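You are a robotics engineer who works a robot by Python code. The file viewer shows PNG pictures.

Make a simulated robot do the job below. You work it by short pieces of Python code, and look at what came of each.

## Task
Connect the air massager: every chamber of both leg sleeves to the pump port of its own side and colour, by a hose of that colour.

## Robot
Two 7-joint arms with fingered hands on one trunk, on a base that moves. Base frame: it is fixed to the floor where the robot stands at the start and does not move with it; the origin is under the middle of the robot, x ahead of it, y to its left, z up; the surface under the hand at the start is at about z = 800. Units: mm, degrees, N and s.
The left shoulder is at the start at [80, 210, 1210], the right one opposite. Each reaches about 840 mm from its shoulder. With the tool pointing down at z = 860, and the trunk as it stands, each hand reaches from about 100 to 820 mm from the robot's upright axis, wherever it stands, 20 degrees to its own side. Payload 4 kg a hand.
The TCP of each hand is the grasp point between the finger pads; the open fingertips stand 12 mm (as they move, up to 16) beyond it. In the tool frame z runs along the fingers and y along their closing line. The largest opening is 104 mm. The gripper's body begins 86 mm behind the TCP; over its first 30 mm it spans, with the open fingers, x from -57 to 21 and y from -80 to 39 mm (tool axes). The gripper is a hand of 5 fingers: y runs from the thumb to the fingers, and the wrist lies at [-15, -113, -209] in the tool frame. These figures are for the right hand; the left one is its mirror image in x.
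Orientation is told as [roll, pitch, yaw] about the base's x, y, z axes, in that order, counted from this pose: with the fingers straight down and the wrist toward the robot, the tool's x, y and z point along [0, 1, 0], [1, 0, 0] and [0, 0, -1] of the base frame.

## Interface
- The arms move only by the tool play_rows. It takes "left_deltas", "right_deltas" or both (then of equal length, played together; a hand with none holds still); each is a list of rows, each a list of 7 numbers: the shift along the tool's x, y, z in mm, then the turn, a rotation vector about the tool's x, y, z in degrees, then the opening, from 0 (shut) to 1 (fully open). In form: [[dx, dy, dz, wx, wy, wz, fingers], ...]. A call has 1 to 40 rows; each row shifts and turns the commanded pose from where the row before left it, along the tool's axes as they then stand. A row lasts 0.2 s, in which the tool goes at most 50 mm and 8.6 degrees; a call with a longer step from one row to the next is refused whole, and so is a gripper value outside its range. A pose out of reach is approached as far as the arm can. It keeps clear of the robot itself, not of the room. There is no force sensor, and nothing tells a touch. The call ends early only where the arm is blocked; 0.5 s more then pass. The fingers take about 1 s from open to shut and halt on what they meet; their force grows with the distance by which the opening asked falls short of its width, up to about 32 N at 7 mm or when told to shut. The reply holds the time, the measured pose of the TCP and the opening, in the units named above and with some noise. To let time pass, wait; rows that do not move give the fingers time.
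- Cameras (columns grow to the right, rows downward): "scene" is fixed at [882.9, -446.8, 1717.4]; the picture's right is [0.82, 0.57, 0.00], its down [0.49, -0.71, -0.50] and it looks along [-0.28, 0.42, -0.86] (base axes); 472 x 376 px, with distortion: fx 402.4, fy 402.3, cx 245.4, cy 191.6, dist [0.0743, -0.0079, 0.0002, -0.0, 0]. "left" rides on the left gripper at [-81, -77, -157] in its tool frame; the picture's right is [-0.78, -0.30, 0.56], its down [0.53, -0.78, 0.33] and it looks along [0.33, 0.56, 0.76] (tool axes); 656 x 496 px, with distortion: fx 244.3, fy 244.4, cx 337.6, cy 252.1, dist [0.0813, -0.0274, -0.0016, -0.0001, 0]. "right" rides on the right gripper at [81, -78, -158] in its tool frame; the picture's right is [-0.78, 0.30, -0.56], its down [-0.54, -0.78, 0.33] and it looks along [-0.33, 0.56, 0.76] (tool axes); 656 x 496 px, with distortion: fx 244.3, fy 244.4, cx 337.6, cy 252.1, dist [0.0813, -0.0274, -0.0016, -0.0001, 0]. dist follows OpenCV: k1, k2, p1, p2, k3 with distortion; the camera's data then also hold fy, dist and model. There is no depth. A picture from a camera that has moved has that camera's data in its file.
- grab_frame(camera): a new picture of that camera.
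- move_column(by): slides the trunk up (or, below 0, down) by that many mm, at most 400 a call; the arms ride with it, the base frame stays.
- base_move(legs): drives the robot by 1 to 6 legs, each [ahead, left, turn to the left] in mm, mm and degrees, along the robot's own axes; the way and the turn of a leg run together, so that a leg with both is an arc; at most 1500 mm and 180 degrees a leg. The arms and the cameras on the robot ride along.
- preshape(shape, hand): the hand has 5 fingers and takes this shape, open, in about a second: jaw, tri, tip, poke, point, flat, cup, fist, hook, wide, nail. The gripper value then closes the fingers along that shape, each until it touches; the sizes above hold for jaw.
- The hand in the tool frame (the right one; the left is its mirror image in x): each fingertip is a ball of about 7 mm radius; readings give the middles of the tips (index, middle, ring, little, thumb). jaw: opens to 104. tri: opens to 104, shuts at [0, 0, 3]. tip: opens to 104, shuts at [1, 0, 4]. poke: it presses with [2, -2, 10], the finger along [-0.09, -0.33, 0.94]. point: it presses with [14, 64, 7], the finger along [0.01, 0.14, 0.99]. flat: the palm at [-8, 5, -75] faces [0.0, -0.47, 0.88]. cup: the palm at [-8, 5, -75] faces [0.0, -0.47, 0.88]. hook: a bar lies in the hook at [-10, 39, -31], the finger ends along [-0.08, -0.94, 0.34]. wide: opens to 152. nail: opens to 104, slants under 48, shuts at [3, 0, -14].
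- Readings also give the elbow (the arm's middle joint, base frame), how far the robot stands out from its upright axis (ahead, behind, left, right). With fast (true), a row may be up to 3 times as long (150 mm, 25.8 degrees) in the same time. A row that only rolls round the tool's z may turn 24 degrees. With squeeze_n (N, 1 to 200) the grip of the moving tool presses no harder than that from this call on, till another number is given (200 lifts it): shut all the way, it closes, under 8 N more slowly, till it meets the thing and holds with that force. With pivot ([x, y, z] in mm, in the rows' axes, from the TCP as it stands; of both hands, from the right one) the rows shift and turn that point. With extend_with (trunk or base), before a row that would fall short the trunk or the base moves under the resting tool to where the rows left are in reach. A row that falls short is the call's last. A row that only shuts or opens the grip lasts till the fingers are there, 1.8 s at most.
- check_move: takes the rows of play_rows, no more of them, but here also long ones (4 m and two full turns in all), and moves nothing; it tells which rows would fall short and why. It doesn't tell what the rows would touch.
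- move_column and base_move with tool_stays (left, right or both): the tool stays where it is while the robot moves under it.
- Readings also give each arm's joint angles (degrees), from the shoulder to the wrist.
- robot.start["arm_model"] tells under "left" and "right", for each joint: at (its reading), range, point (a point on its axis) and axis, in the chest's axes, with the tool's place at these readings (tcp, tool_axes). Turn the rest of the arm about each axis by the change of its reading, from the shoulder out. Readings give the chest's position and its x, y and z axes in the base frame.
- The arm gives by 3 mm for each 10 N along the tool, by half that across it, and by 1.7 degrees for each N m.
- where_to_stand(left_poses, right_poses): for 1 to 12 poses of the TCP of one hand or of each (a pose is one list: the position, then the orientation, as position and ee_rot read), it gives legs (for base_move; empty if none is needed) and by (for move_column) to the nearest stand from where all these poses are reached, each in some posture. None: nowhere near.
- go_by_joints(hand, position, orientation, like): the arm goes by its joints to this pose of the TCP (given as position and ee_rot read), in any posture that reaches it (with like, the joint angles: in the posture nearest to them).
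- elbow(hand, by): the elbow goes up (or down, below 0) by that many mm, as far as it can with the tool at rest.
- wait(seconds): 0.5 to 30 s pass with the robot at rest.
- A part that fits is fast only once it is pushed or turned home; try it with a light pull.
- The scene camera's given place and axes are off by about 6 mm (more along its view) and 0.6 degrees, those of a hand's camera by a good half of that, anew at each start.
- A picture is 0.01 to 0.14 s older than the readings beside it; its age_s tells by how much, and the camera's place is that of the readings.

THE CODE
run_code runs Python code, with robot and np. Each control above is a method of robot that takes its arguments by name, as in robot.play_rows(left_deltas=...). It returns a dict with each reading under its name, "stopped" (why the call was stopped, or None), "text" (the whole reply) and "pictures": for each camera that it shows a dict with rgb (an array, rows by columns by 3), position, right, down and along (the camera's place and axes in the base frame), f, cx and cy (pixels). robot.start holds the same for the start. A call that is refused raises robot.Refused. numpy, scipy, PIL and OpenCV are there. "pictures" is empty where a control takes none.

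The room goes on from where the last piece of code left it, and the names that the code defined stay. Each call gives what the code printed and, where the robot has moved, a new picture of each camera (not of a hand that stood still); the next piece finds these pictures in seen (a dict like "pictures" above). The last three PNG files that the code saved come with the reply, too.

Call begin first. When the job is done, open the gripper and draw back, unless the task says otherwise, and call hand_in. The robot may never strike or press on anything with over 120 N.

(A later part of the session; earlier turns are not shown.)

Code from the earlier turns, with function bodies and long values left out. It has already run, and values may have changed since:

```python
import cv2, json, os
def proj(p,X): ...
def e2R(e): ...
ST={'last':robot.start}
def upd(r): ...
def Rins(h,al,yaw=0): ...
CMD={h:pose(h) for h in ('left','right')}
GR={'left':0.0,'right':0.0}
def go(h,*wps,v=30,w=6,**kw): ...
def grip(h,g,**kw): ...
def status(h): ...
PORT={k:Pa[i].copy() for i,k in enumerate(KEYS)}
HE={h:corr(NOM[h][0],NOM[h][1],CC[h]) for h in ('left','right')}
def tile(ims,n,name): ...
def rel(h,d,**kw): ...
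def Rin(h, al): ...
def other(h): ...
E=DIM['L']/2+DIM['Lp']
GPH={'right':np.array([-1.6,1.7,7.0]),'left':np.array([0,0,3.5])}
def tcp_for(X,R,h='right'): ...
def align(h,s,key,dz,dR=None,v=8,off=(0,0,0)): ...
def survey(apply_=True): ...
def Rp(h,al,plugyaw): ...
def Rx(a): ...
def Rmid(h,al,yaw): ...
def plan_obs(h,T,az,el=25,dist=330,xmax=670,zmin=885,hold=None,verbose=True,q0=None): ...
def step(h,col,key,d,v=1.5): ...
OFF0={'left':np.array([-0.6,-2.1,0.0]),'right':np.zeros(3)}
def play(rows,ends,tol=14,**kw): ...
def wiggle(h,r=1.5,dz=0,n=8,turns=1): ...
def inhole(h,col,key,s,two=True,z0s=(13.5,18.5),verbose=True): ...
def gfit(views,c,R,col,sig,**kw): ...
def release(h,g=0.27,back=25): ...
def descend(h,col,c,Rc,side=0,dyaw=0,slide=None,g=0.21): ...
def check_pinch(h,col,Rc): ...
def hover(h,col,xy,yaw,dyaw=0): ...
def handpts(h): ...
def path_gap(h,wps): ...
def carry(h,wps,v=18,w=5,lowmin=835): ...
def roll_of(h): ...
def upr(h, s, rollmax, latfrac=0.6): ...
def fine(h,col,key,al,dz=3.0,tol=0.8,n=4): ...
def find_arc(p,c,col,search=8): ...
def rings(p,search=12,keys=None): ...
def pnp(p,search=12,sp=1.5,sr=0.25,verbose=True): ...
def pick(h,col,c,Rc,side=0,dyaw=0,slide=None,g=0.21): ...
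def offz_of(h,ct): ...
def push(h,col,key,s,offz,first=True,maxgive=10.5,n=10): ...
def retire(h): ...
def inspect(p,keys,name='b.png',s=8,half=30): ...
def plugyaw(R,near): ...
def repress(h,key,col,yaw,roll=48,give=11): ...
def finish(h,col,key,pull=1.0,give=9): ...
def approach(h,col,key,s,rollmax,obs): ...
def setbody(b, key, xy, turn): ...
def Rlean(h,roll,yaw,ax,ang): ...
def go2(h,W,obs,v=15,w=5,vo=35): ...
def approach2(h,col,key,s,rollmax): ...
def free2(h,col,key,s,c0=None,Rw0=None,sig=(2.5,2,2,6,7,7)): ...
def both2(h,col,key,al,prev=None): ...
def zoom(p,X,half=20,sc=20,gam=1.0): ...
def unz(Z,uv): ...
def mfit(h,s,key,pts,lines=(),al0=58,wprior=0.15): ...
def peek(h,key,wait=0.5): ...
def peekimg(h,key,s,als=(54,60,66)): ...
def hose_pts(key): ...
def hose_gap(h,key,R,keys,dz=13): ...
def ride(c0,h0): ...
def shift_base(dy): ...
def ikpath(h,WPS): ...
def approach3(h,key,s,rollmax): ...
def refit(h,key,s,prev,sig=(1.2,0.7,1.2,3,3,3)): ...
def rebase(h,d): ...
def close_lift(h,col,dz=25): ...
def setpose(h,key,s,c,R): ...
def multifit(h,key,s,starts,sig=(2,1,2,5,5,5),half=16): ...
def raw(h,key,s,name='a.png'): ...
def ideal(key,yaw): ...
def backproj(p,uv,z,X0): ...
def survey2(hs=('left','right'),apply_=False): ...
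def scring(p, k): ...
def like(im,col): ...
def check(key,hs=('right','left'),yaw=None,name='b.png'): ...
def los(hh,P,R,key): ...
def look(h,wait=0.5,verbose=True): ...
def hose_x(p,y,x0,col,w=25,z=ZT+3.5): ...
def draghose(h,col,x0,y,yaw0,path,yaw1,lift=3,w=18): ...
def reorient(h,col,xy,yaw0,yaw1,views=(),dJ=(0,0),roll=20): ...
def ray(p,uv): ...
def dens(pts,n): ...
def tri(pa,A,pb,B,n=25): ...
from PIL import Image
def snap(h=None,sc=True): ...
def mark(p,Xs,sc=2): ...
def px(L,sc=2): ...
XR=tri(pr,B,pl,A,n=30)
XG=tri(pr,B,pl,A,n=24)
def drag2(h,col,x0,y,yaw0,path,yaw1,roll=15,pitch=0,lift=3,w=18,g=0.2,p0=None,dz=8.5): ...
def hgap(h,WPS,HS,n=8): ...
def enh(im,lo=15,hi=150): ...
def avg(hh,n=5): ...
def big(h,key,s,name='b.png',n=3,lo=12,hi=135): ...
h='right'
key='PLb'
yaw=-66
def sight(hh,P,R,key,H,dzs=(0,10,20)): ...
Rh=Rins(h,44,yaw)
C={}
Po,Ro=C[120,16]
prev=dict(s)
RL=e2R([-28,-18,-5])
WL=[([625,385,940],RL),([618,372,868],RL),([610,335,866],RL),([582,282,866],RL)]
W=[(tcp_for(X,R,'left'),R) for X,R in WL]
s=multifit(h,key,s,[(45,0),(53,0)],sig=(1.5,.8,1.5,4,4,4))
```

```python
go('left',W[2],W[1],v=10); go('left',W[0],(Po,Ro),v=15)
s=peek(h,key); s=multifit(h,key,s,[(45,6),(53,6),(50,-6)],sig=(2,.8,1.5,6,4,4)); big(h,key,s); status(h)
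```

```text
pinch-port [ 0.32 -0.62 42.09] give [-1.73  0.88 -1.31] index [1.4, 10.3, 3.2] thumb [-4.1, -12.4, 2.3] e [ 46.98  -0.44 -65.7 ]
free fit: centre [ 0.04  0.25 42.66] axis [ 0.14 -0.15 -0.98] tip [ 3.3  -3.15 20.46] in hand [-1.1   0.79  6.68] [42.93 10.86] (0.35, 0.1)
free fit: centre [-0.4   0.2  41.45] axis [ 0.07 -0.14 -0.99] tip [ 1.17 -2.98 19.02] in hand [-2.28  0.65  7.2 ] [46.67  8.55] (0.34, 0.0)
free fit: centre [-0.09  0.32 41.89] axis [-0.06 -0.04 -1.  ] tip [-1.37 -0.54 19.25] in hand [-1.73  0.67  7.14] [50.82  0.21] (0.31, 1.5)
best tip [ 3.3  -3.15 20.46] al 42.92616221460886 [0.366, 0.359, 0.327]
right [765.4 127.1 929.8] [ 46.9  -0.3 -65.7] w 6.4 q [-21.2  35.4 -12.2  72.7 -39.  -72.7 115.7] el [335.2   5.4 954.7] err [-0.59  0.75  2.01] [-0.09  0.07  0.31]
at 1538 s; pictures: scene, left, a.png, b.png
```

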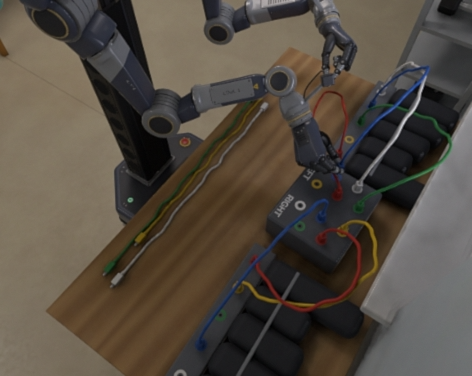

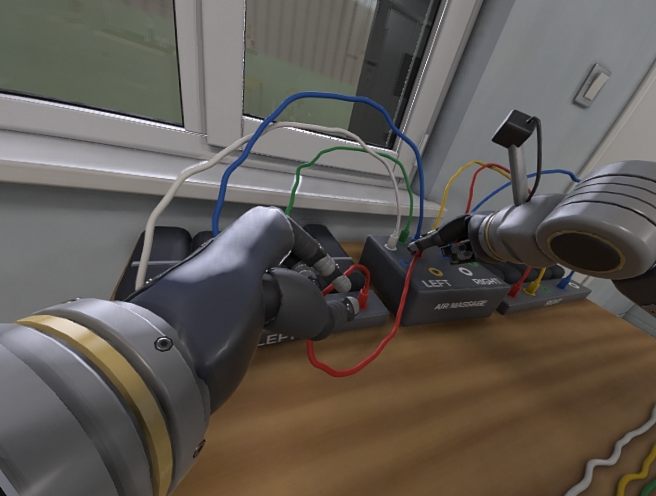

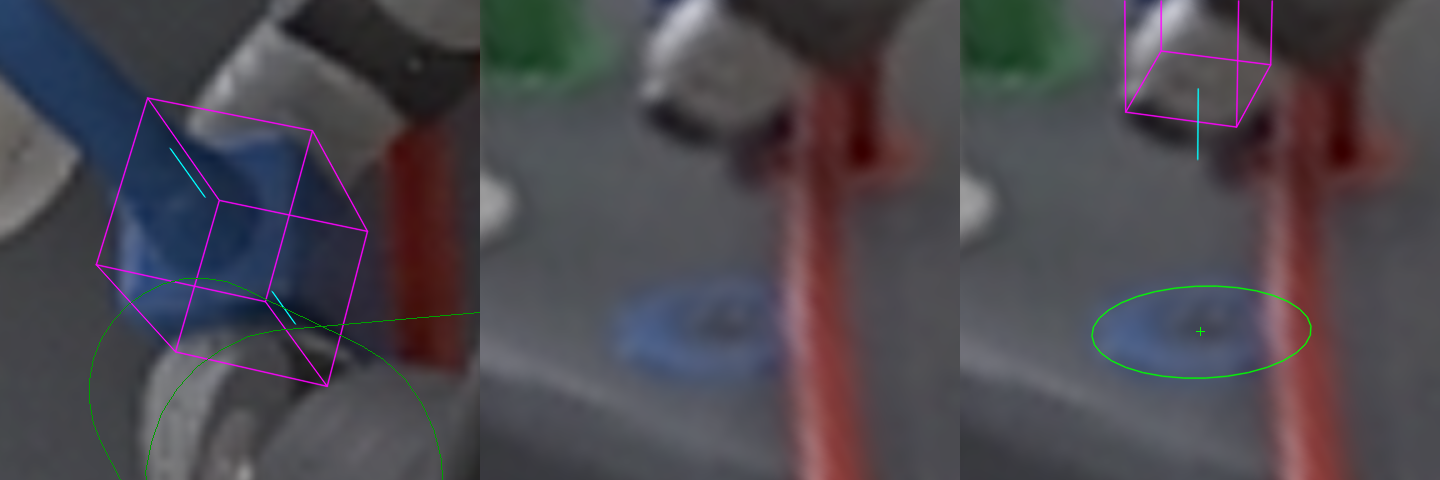

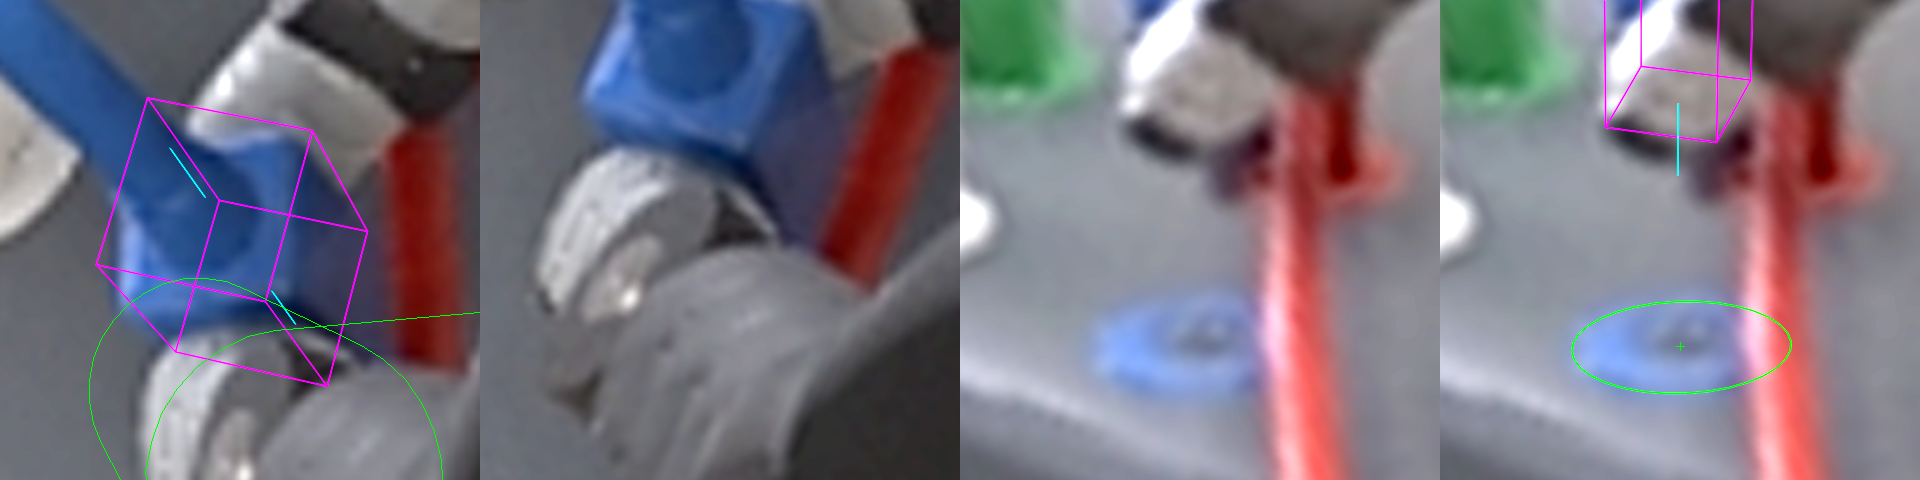

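```python
pl=dict(s['p']); po=dict(s['po']); pl['rgb']=avg(h,4).round().astype(np.uint8); po['rgb']=avg('left',4).round().astype(np.uint8)
i1,Z1=zoom(pl,s['P']+s['Rt']@GPH[h],20,20); i2,Z2=zoom(po,PORT[key]+[0,0,30],20,20)
def grid(im):
    im=im.copy()
    for t in range(0,800,100):
        for u in range(0,800,100): cv2.circle(im,(t,u),1,(255,255,0),-1)
    return im
Image.fromarray(np.hstack([grid(i1),grid(i2)])).save('a.png'); print(s['Rt']@Rin(h,50))
```

```text
[[-0.04  0.41 -0.91]
 [-0.03 -0.91 -0.41]
 [-1.    0.01  0.05]]
at 1538 s; pictures: a.png
```

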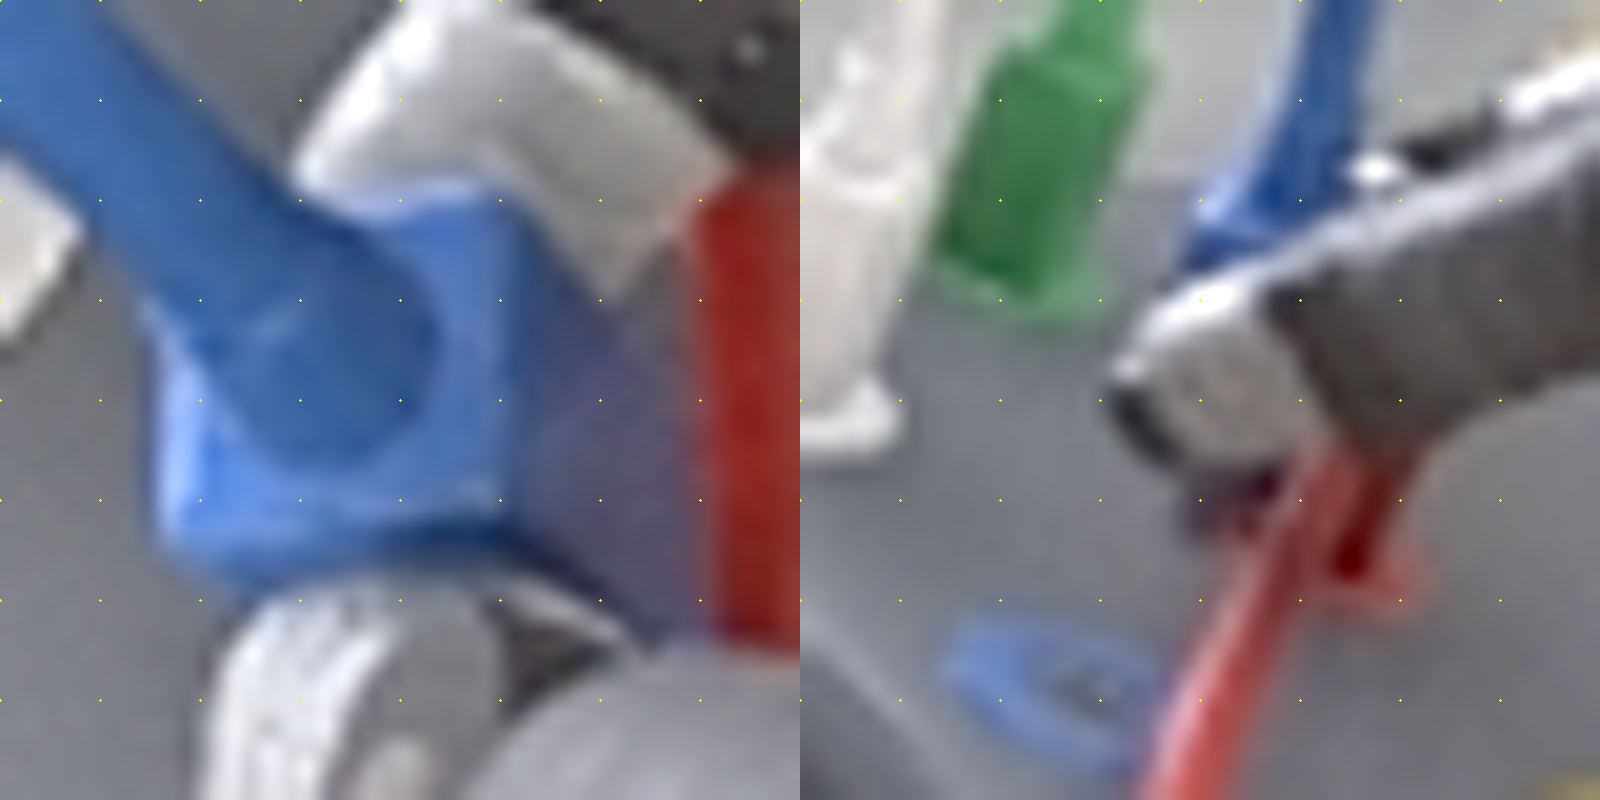

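```python
s['p']=pl; s['po']=po
s=mfit(h,s,key,[(pl,Z1,(-12.5,6.5,6.5),(512,178)),(pl,Z1,(-12.5,-6.5,6.5),(510,518)),(pl,Z1,(-12.5,-6.5,-6.5),(150,558)),(pl,Z1,(12.5,6.5,6.5),(700,385)),(po,Z2,(22.5,0,0),(408,543)),(po,Z2,(-12.5,0,0),(478,212))],al0=50)
tile(s['imgs'],3,'a.png')
```

```text
manual fit: centre [-1.2  -0.3  39.18] axis [ 0.02 -0.22 -0.97] tip [-0.75 -5.38 17.06] in hand [-4.57  0.76  8.06] [51.31 11.83] res [-0.6  0.1 -0.8  0.2  1.8 -0.5  0.2 -0.1 -0.5  0.1  1.2  0.1]
at 1538 s; pictures: a.png
```

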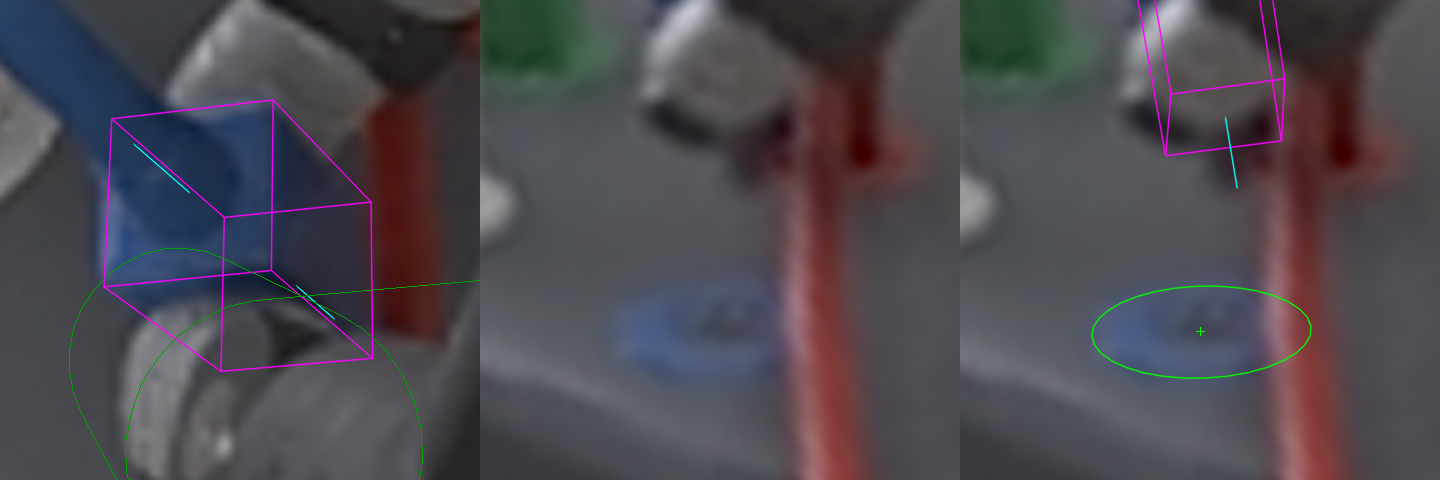

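```python
prev=dict(s); ST['oz']=offz_of(h,s['ct']); dR=upr(h,s,47,0.75)
tip=s['cw']+E*s['Rw'][:,0]; Wp=[]
for off in ([10,9,16],[10,8,5],[0,0,3.5]):
    Pn=PORT[key]+off-dR@(tip-s['P']); Wp.append((CMD[h][0]+Pn-s['P'],dR@CMD[h][1]))
go(h,*Wp,v=6,w=4)
s=peek(h,key,wait=0.5); s=refit(h,key,s,prev,sig=(2,.8,1.5,5,4,4)); big(h,key,s); status(h)
```

```text
pinch-port [ 2.3   0.91 29.78] give [-2.15  0.74 -0.38] index [1.4, 10.3, 3.2] thumb [-4.1, -12.4, 2.3] e [ 47.21   8.49 -65.77]
free fit: centre [ 1.34  1.8  26.56] axis [-0.05 -0.07 -1.  ] tip [0.16 0.27 3.95] in hand [-4.41  0.98  8.91] [51.59 10.75] (0.4, 0.1)
right [767.8 127.8 917.1] [ 47.3   8.6 -65.7] w 6.4 q [-20.6  35.5  -8.5  72.8 -31.3 -71.3 115.2] el [335.3   8.8 955.2] err [-0.95  0.64  2.37] [-0.18 -0.37  0.26]
at 1541 s; pictures: scene, right, b.png
```

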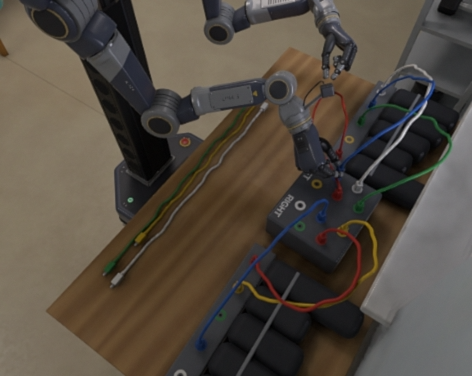

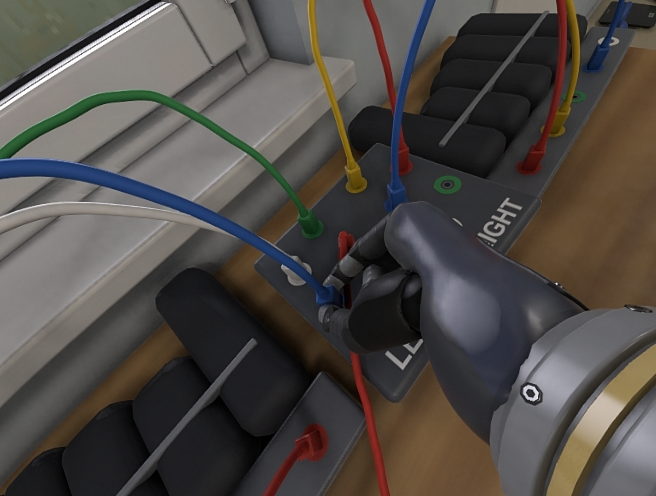

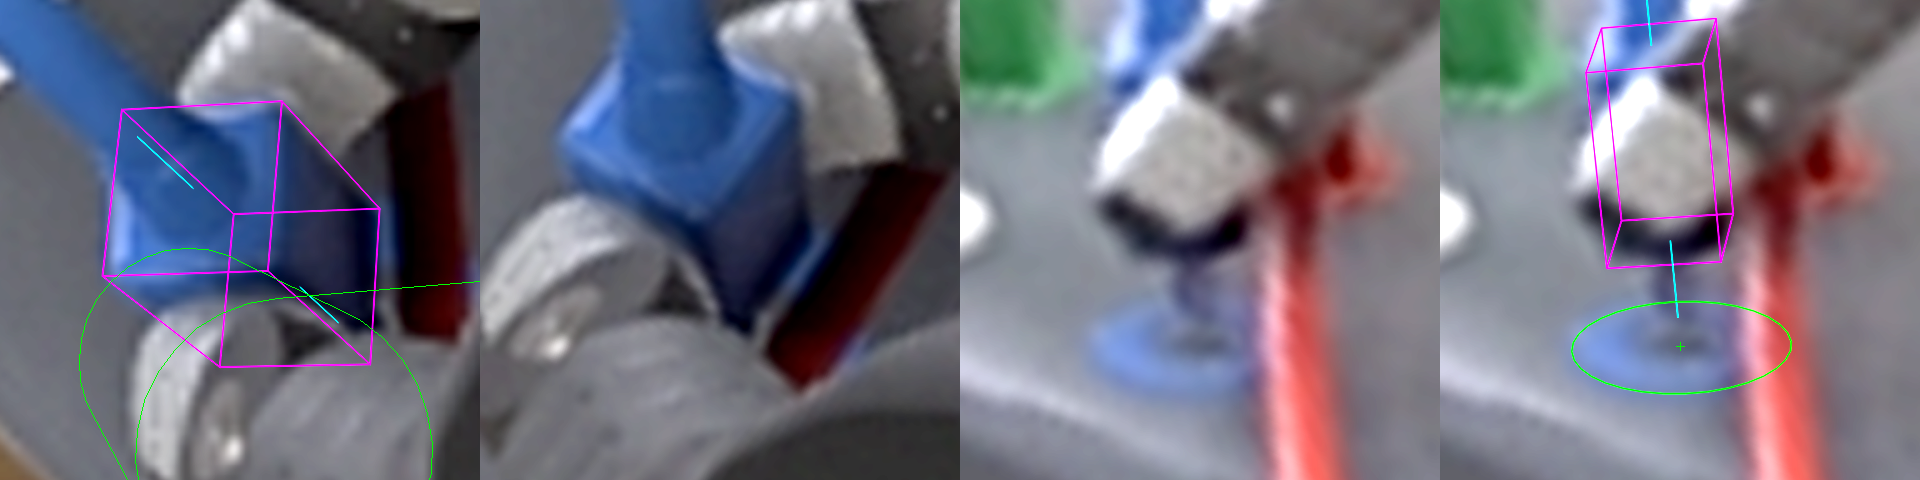

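```python
ST['oz']=offz_of(h,s['ct']); OFF0[h]=s['P']-CMD[h][0]; print(ST['oz'])
rel(h,[-0.2,-0.2,-4.5],v=2)
s=step(h,'b',key,[-0.6,-0.8,-2.5]); big(h,key,s)
```

```text
-3.2023785033590495
in hole: gap 8.5 centre [2.32 1.58] in hand [-2.82  1.21  9.55] cands [(0.432, 8.5), (0.343, 1.0)]
   pinch-port [ 1.73  0.36 23.48] give [0.23 0.45 0.7 ]
at 1543 s; pictures: scene, right, b.png
```

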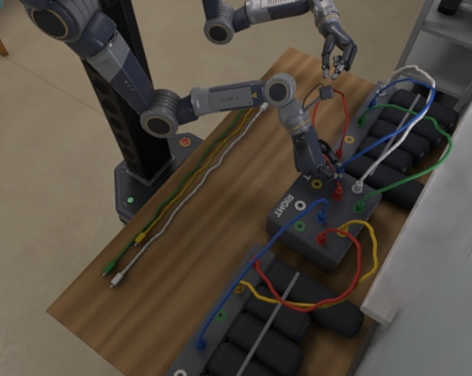

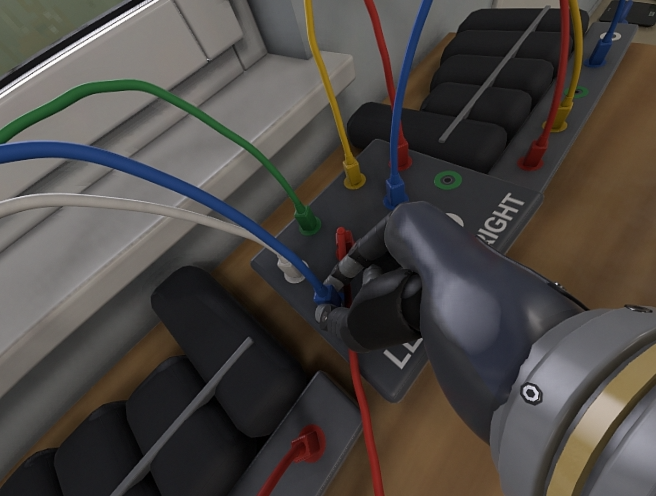

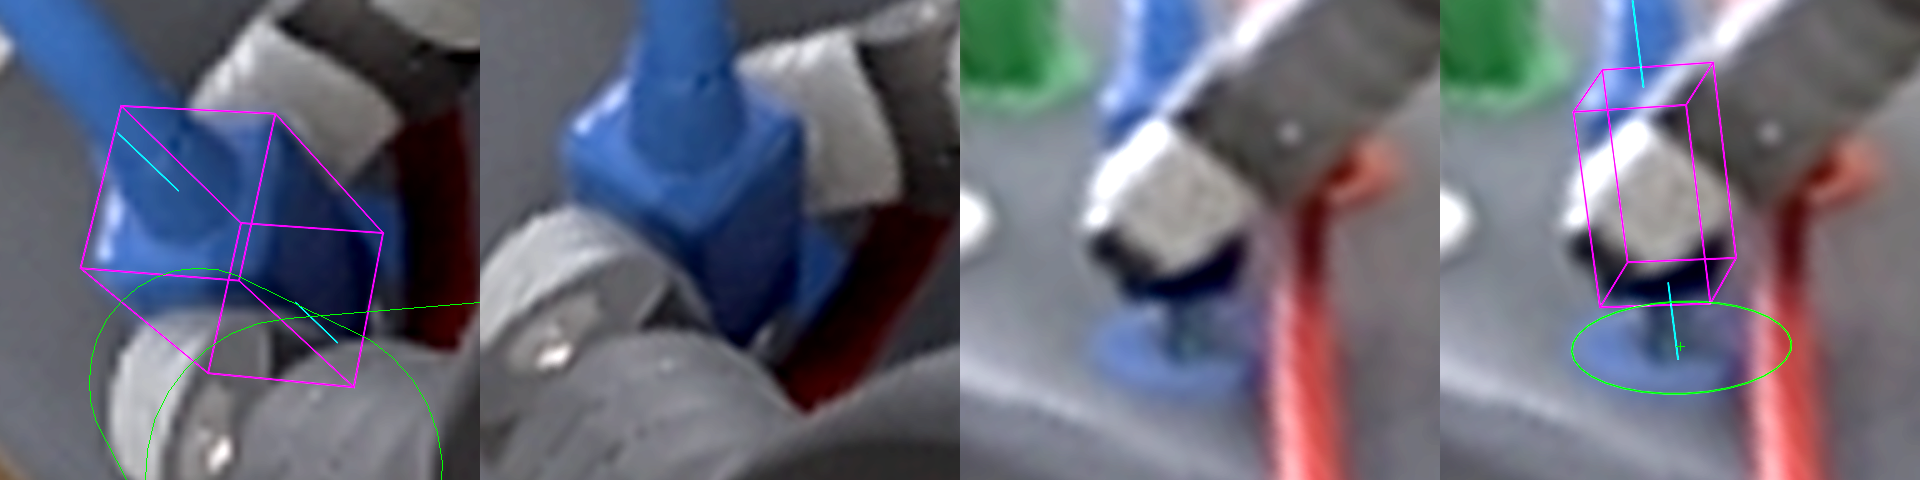

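```python
s=step(h,'b',key,[-1.8,-1.2,-1.0])
s=push(h,'b',key,s,-2.4,first=False,n=4); big(h,key,s); print(ST['last']['right_fingertips'])
```

```text
in hole: gap 2.6 centre [-3.02  0.61] in hand [-9.03  1.8  10.12] cands [(0.348, 2.6), (0.347, -0.0)]
   pinch-port [-0.1   0.8  22.59] give [0.19 2.08 0.8 ]
in hole: gap 0.1 centre [1.42 2.21] in hand [-8.03  2.28 14.47] cands [(0.362, 0.1), (0.342, 2.0)]
   pinch-port [ 0.77  0.93 22.37] give [-1.04  2.63  1.59]
   depth by hand: gap 7.5
in hole: gap 8.3 centre [-0.66  3.1 ] in hand [-2.74 -1.15  7.96] cands [(0.353, 8.3), (0.352, 0.7)]
   pinch-port [ 0.67  0.35 21.87] give [-0.16  3.58  2.58]
   depth by hand: gap 7.0
in hole: gap -0.2 centre [1.12 1.24] in hand [-7.65  1.46 14.11] cands [(0.345, -0.2), (0.339, 8.2)]
   pinch-port [ 0.75 -0.73 21.44] give [-0.53  4.47  3.65]
   depth by hand: gap 6.5
in hole: gap -3.2 centre [-2.08 -0.88] in hand [-10.94   1.46  13.65] cands [(0.373, -3.2), (0.346, 7.7)]
   pinch-port [-0.01 -2.08 20.52] give [-0.54  3.99  4.22]
   depth by hand: gap 5.6
[[2.1, 7.6, 4.0], [-7.5, -1.7, -58.9], [-25.6, -3.6, -65.9], [-37.2, -5.6, -71.7], [-5.4, -13.8, 2.7]]
at 1553 s; pictures: scene, right, a.png, b.png
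```

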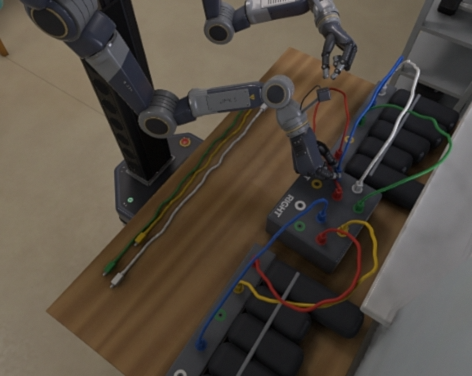

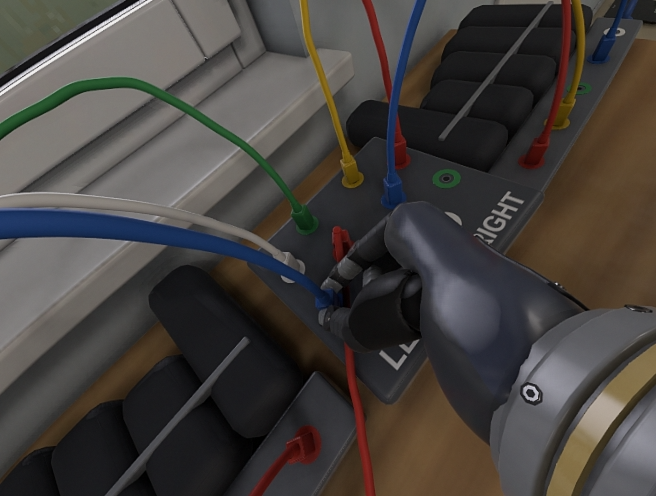

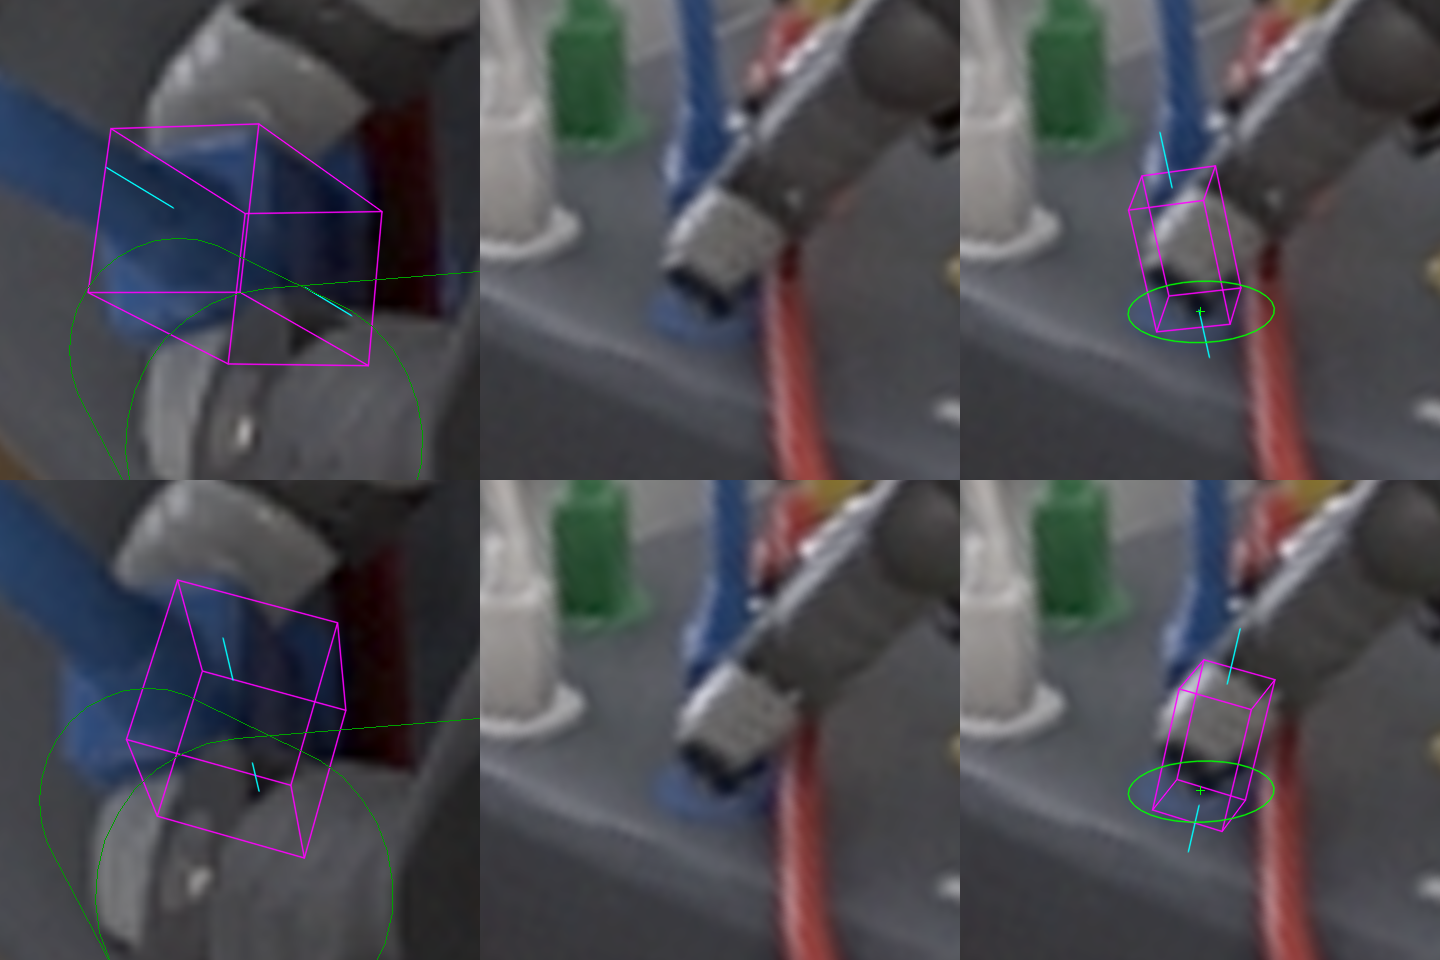

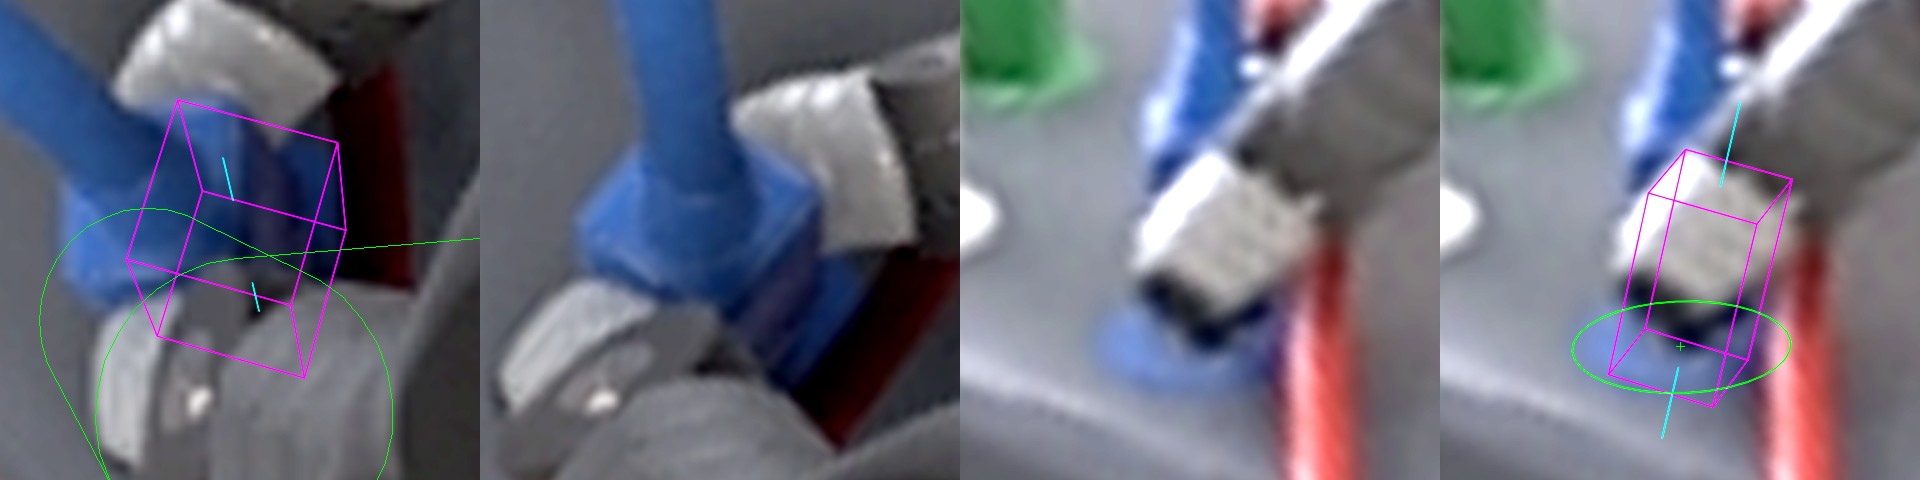

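```python
def zz(h,key,s,n=4,zo=20):
    global pl,po,Z1,Z2
    pl=dict(s['p']); po=dict(s['po']); pl['rgb']=avg(h,n).round().astype(np.uint8); po['rgb']=avg(other(h),n).round().astype(np.uint8); s['p']=pl; s['po']=po
    i1,Z1=zoom(pl,s['P']+s['Rt']@GPH[h],20,20); i2,Z2=zoom(po,PORT[key]+[0,0,zo],20,20)
    for im,p,Z in ((i1,pl,Z1),(i2,po,Z2)):
        for dz,col in ((0,(0,255,0)),(25,(255,255,0)),(35,(255,128,0))):
            u=(proj(p,PORT[key]+[0,0,dz])-Z[:2]+0.5)*Z[2]; cv2.drawMarker(im,tuple(np.round(u).astype(int).ravel()),col,cv2.MARKER_CROSS,14,1)
    Image.fromarray(np.hstack([grid(i1),grid(i2)])).save('a.png')
zz(h,key,s); status(h)
```

```text
right [765.9 124.7 908. ] [ 47.7   8.8 -65.3] w 1.3 q [-20.1  33.9  -8.4  73.  -31.2 -69.3 115.5] el [329.1   1.4 949.1] err [-1.04  4.58  6.77] [ 0.16 -0.65  0.6 ]
at 1553 s; pictures: a.png
```

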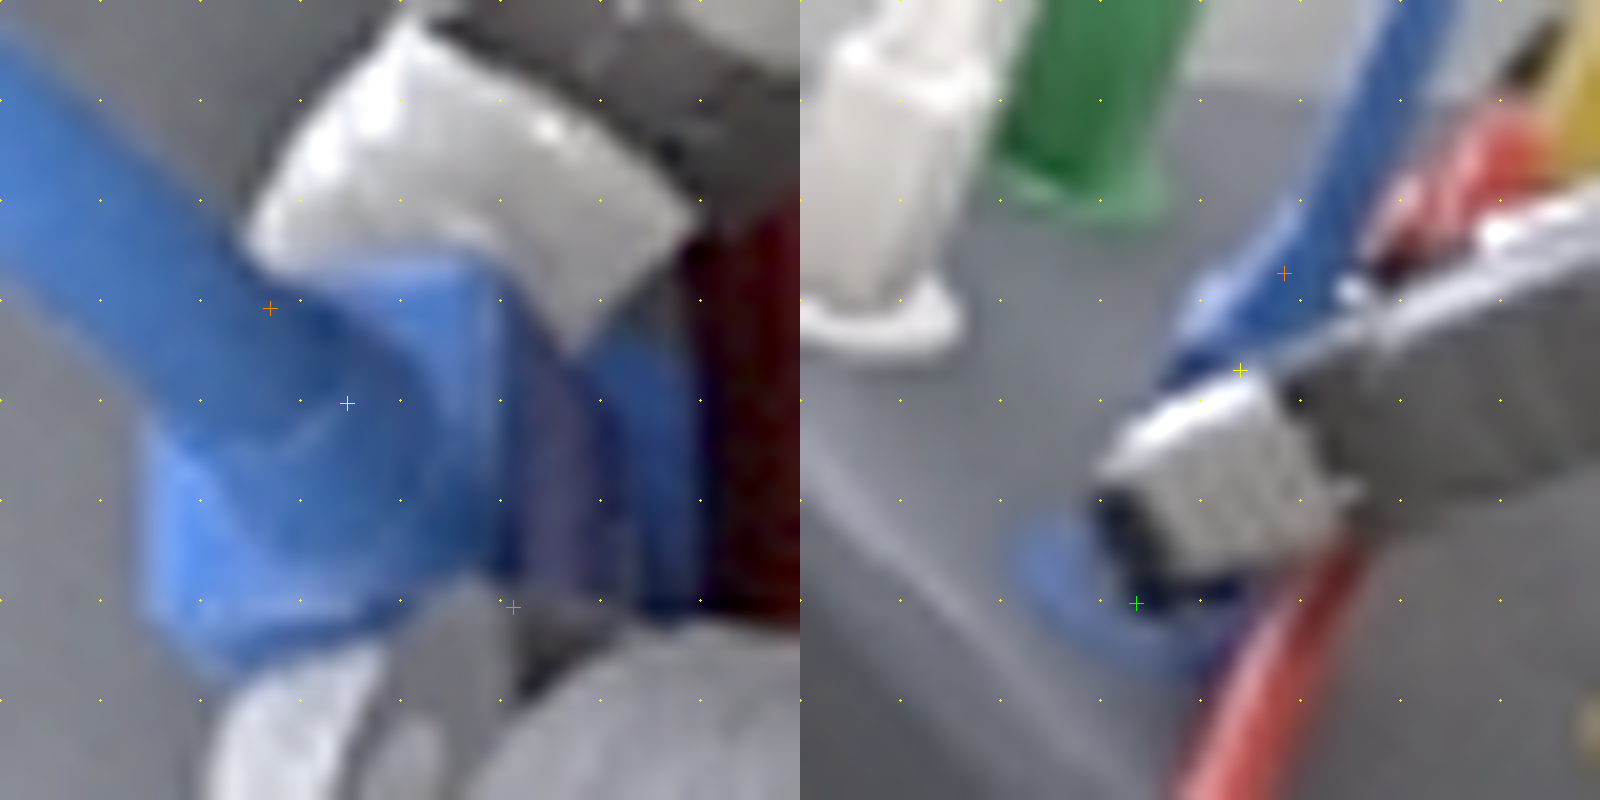

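```python
rel(h,[0,2.5,2.5],v=2)
grip(h,0,squeeze_n=3); upd(robot.wait(seconds=0.8))
s=peek(h,key,wait=0); zz(h,key,s); status(h)
```

```text
pinch-port [ 0.74 -3.06 20.3 ] give [0.23 0.56 1.51] index [0.8, 8.8, 5.1] thumb [-2.7, -14.6, 4.0] e [ 47.39   8.43 -65.72]
right [766.5 124.3 908. ] [ 47.4   8.5 -65.7] w 0.0 q [-20.3  34.2  -8.4  72.8 -31.7 -69.7 115.7] el [329.5   0.6 950.6] err [-0.44  1.68  4.27] [-0.23 -0.5   0.25]
at 1557 s; pictures: scene, a.png
```

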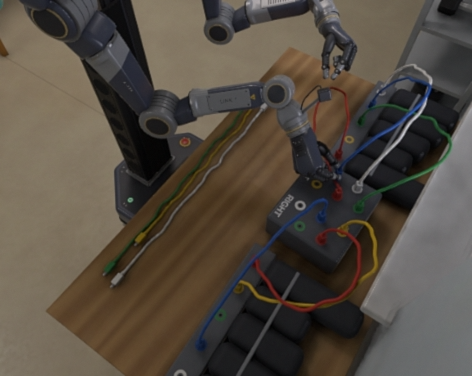

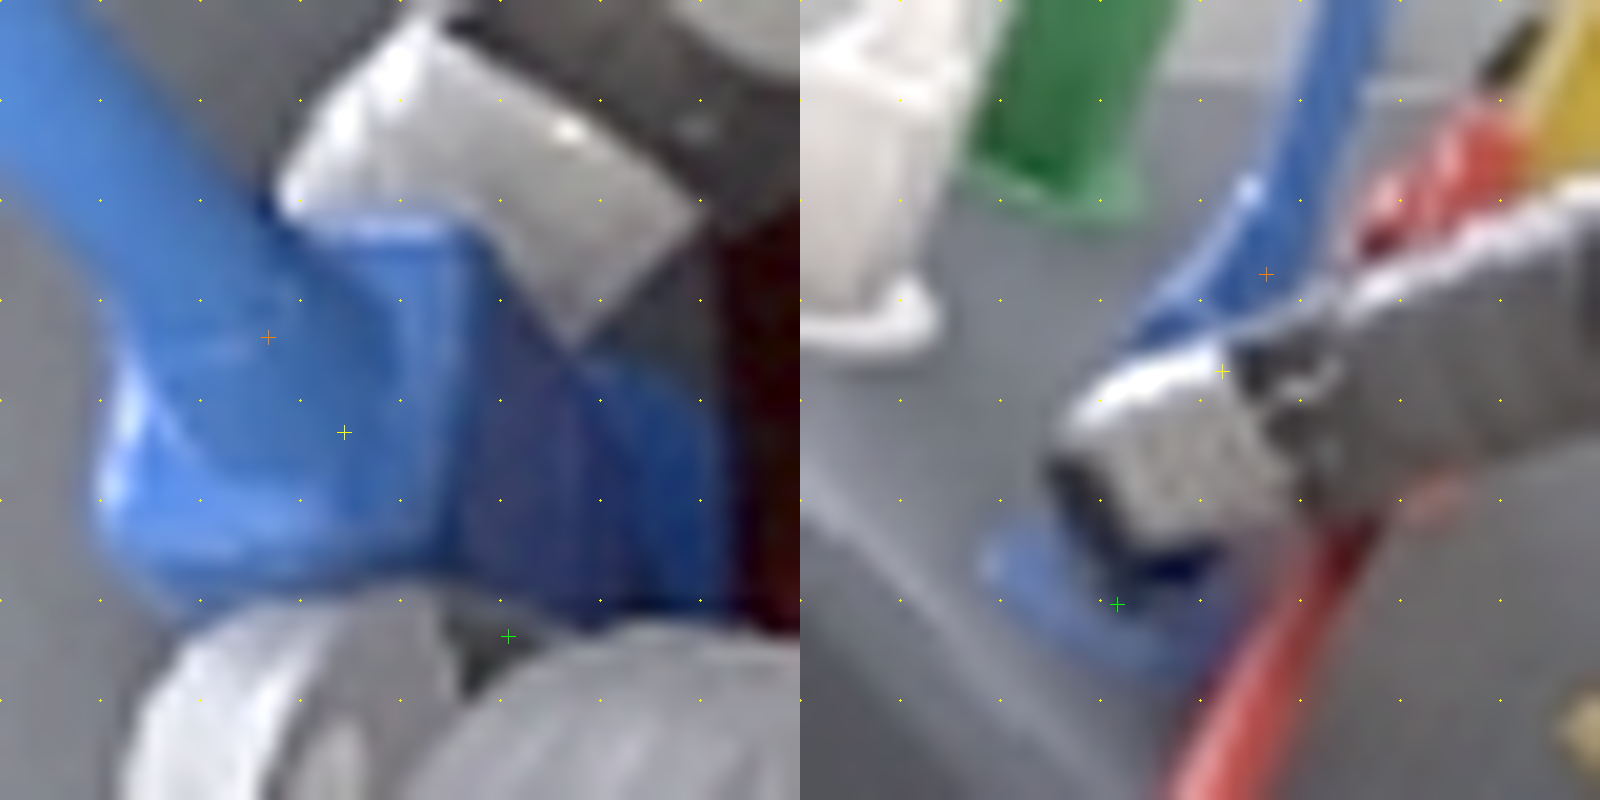

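```python
rel(h,[-1.6,2.0,-0.5],v=1.5); upd(robot.wait(seconds=0.5))
grip(h,0,squeeze_n=26)
s=peek(h,key,wait=0.5); OFF0[h]=s['P']-CMD[h][0]
for dz in (-3.5,-3.5):
    rel(h,[0,0,dz],v=2.5); s=peek(h,key,wait=0.5)
zz(h,key,s); status(h)
```

```text
pinch-port [ 0.09 -1.22 20.46] give [1.18 0.4  2.17] index [2.8, 10.5, 4.7] thumb [-3.9, -12.3, 3.0] e [ 47.4    8.44 -65.73]
pinch-port [ 0.04 -0.92 19.84] give [-0.09  0.29  2.85] index [2.3, 9.3, 4.8] thumb [-3.9, -12.3, 3.0] e [ 47.77   8.31 -65.61]
pinch-port [-0.9  -1.24 18.53] give [-1.06 -0.02  5.02] index [2.2, 10.0, 5.1] thumb [-3.9, -12.3, 3.0] e [ 48.02   8.22 -65.63]
right [763.1 125.4 906.8] [ 48.1   8.4 -65.6] w 0.2 q [-20.5  33.7  -8.5  72.7 -32.3 -69.  116.7] el [327.3   1.  948.3] err [-2.24  0.78 10.57] [-0.04 -1.17  0.24]
at 1562 s; pictures: scene, a.png
```

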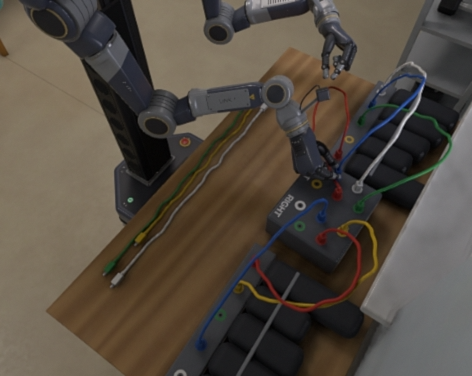

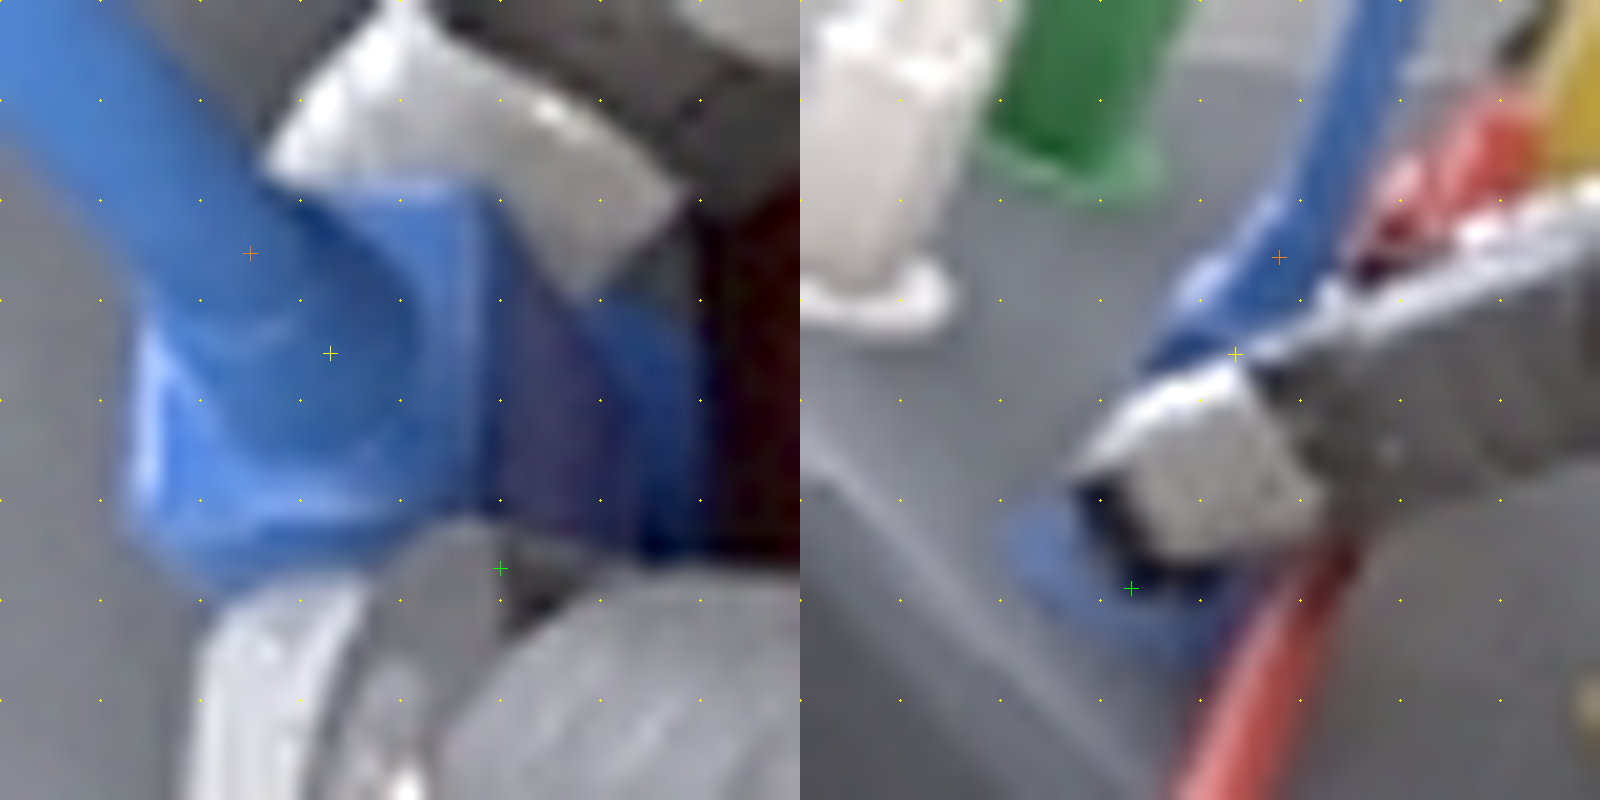

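```python
rel(h,[0.8,-1.0,-3.0],v=2.5); s=peek(h,key,wait=0.5)
zz(h,key,s); status(h)
```

```text
pinch-port [-0.21 -1.46 14.5 ] give [-1.16  0.76  4.  ] index [2.2, 10.0, 5.1] thumb [-3.9, -12.3, 3.0] e [ 47.87   8.28 -65.62]
right [765.8 125.5 902. ] [ 47.8   8.5 -65.6] w 0.2 q [-20.4  33.5  -8.5  72.1 -32.3 -68.5 116.9] el [326.8   4.  945. ] err [-0.34  1.88  8.77] [-0.07 -0.86  0.29]
at 1564 s; pictures: scene, right, a.png
```

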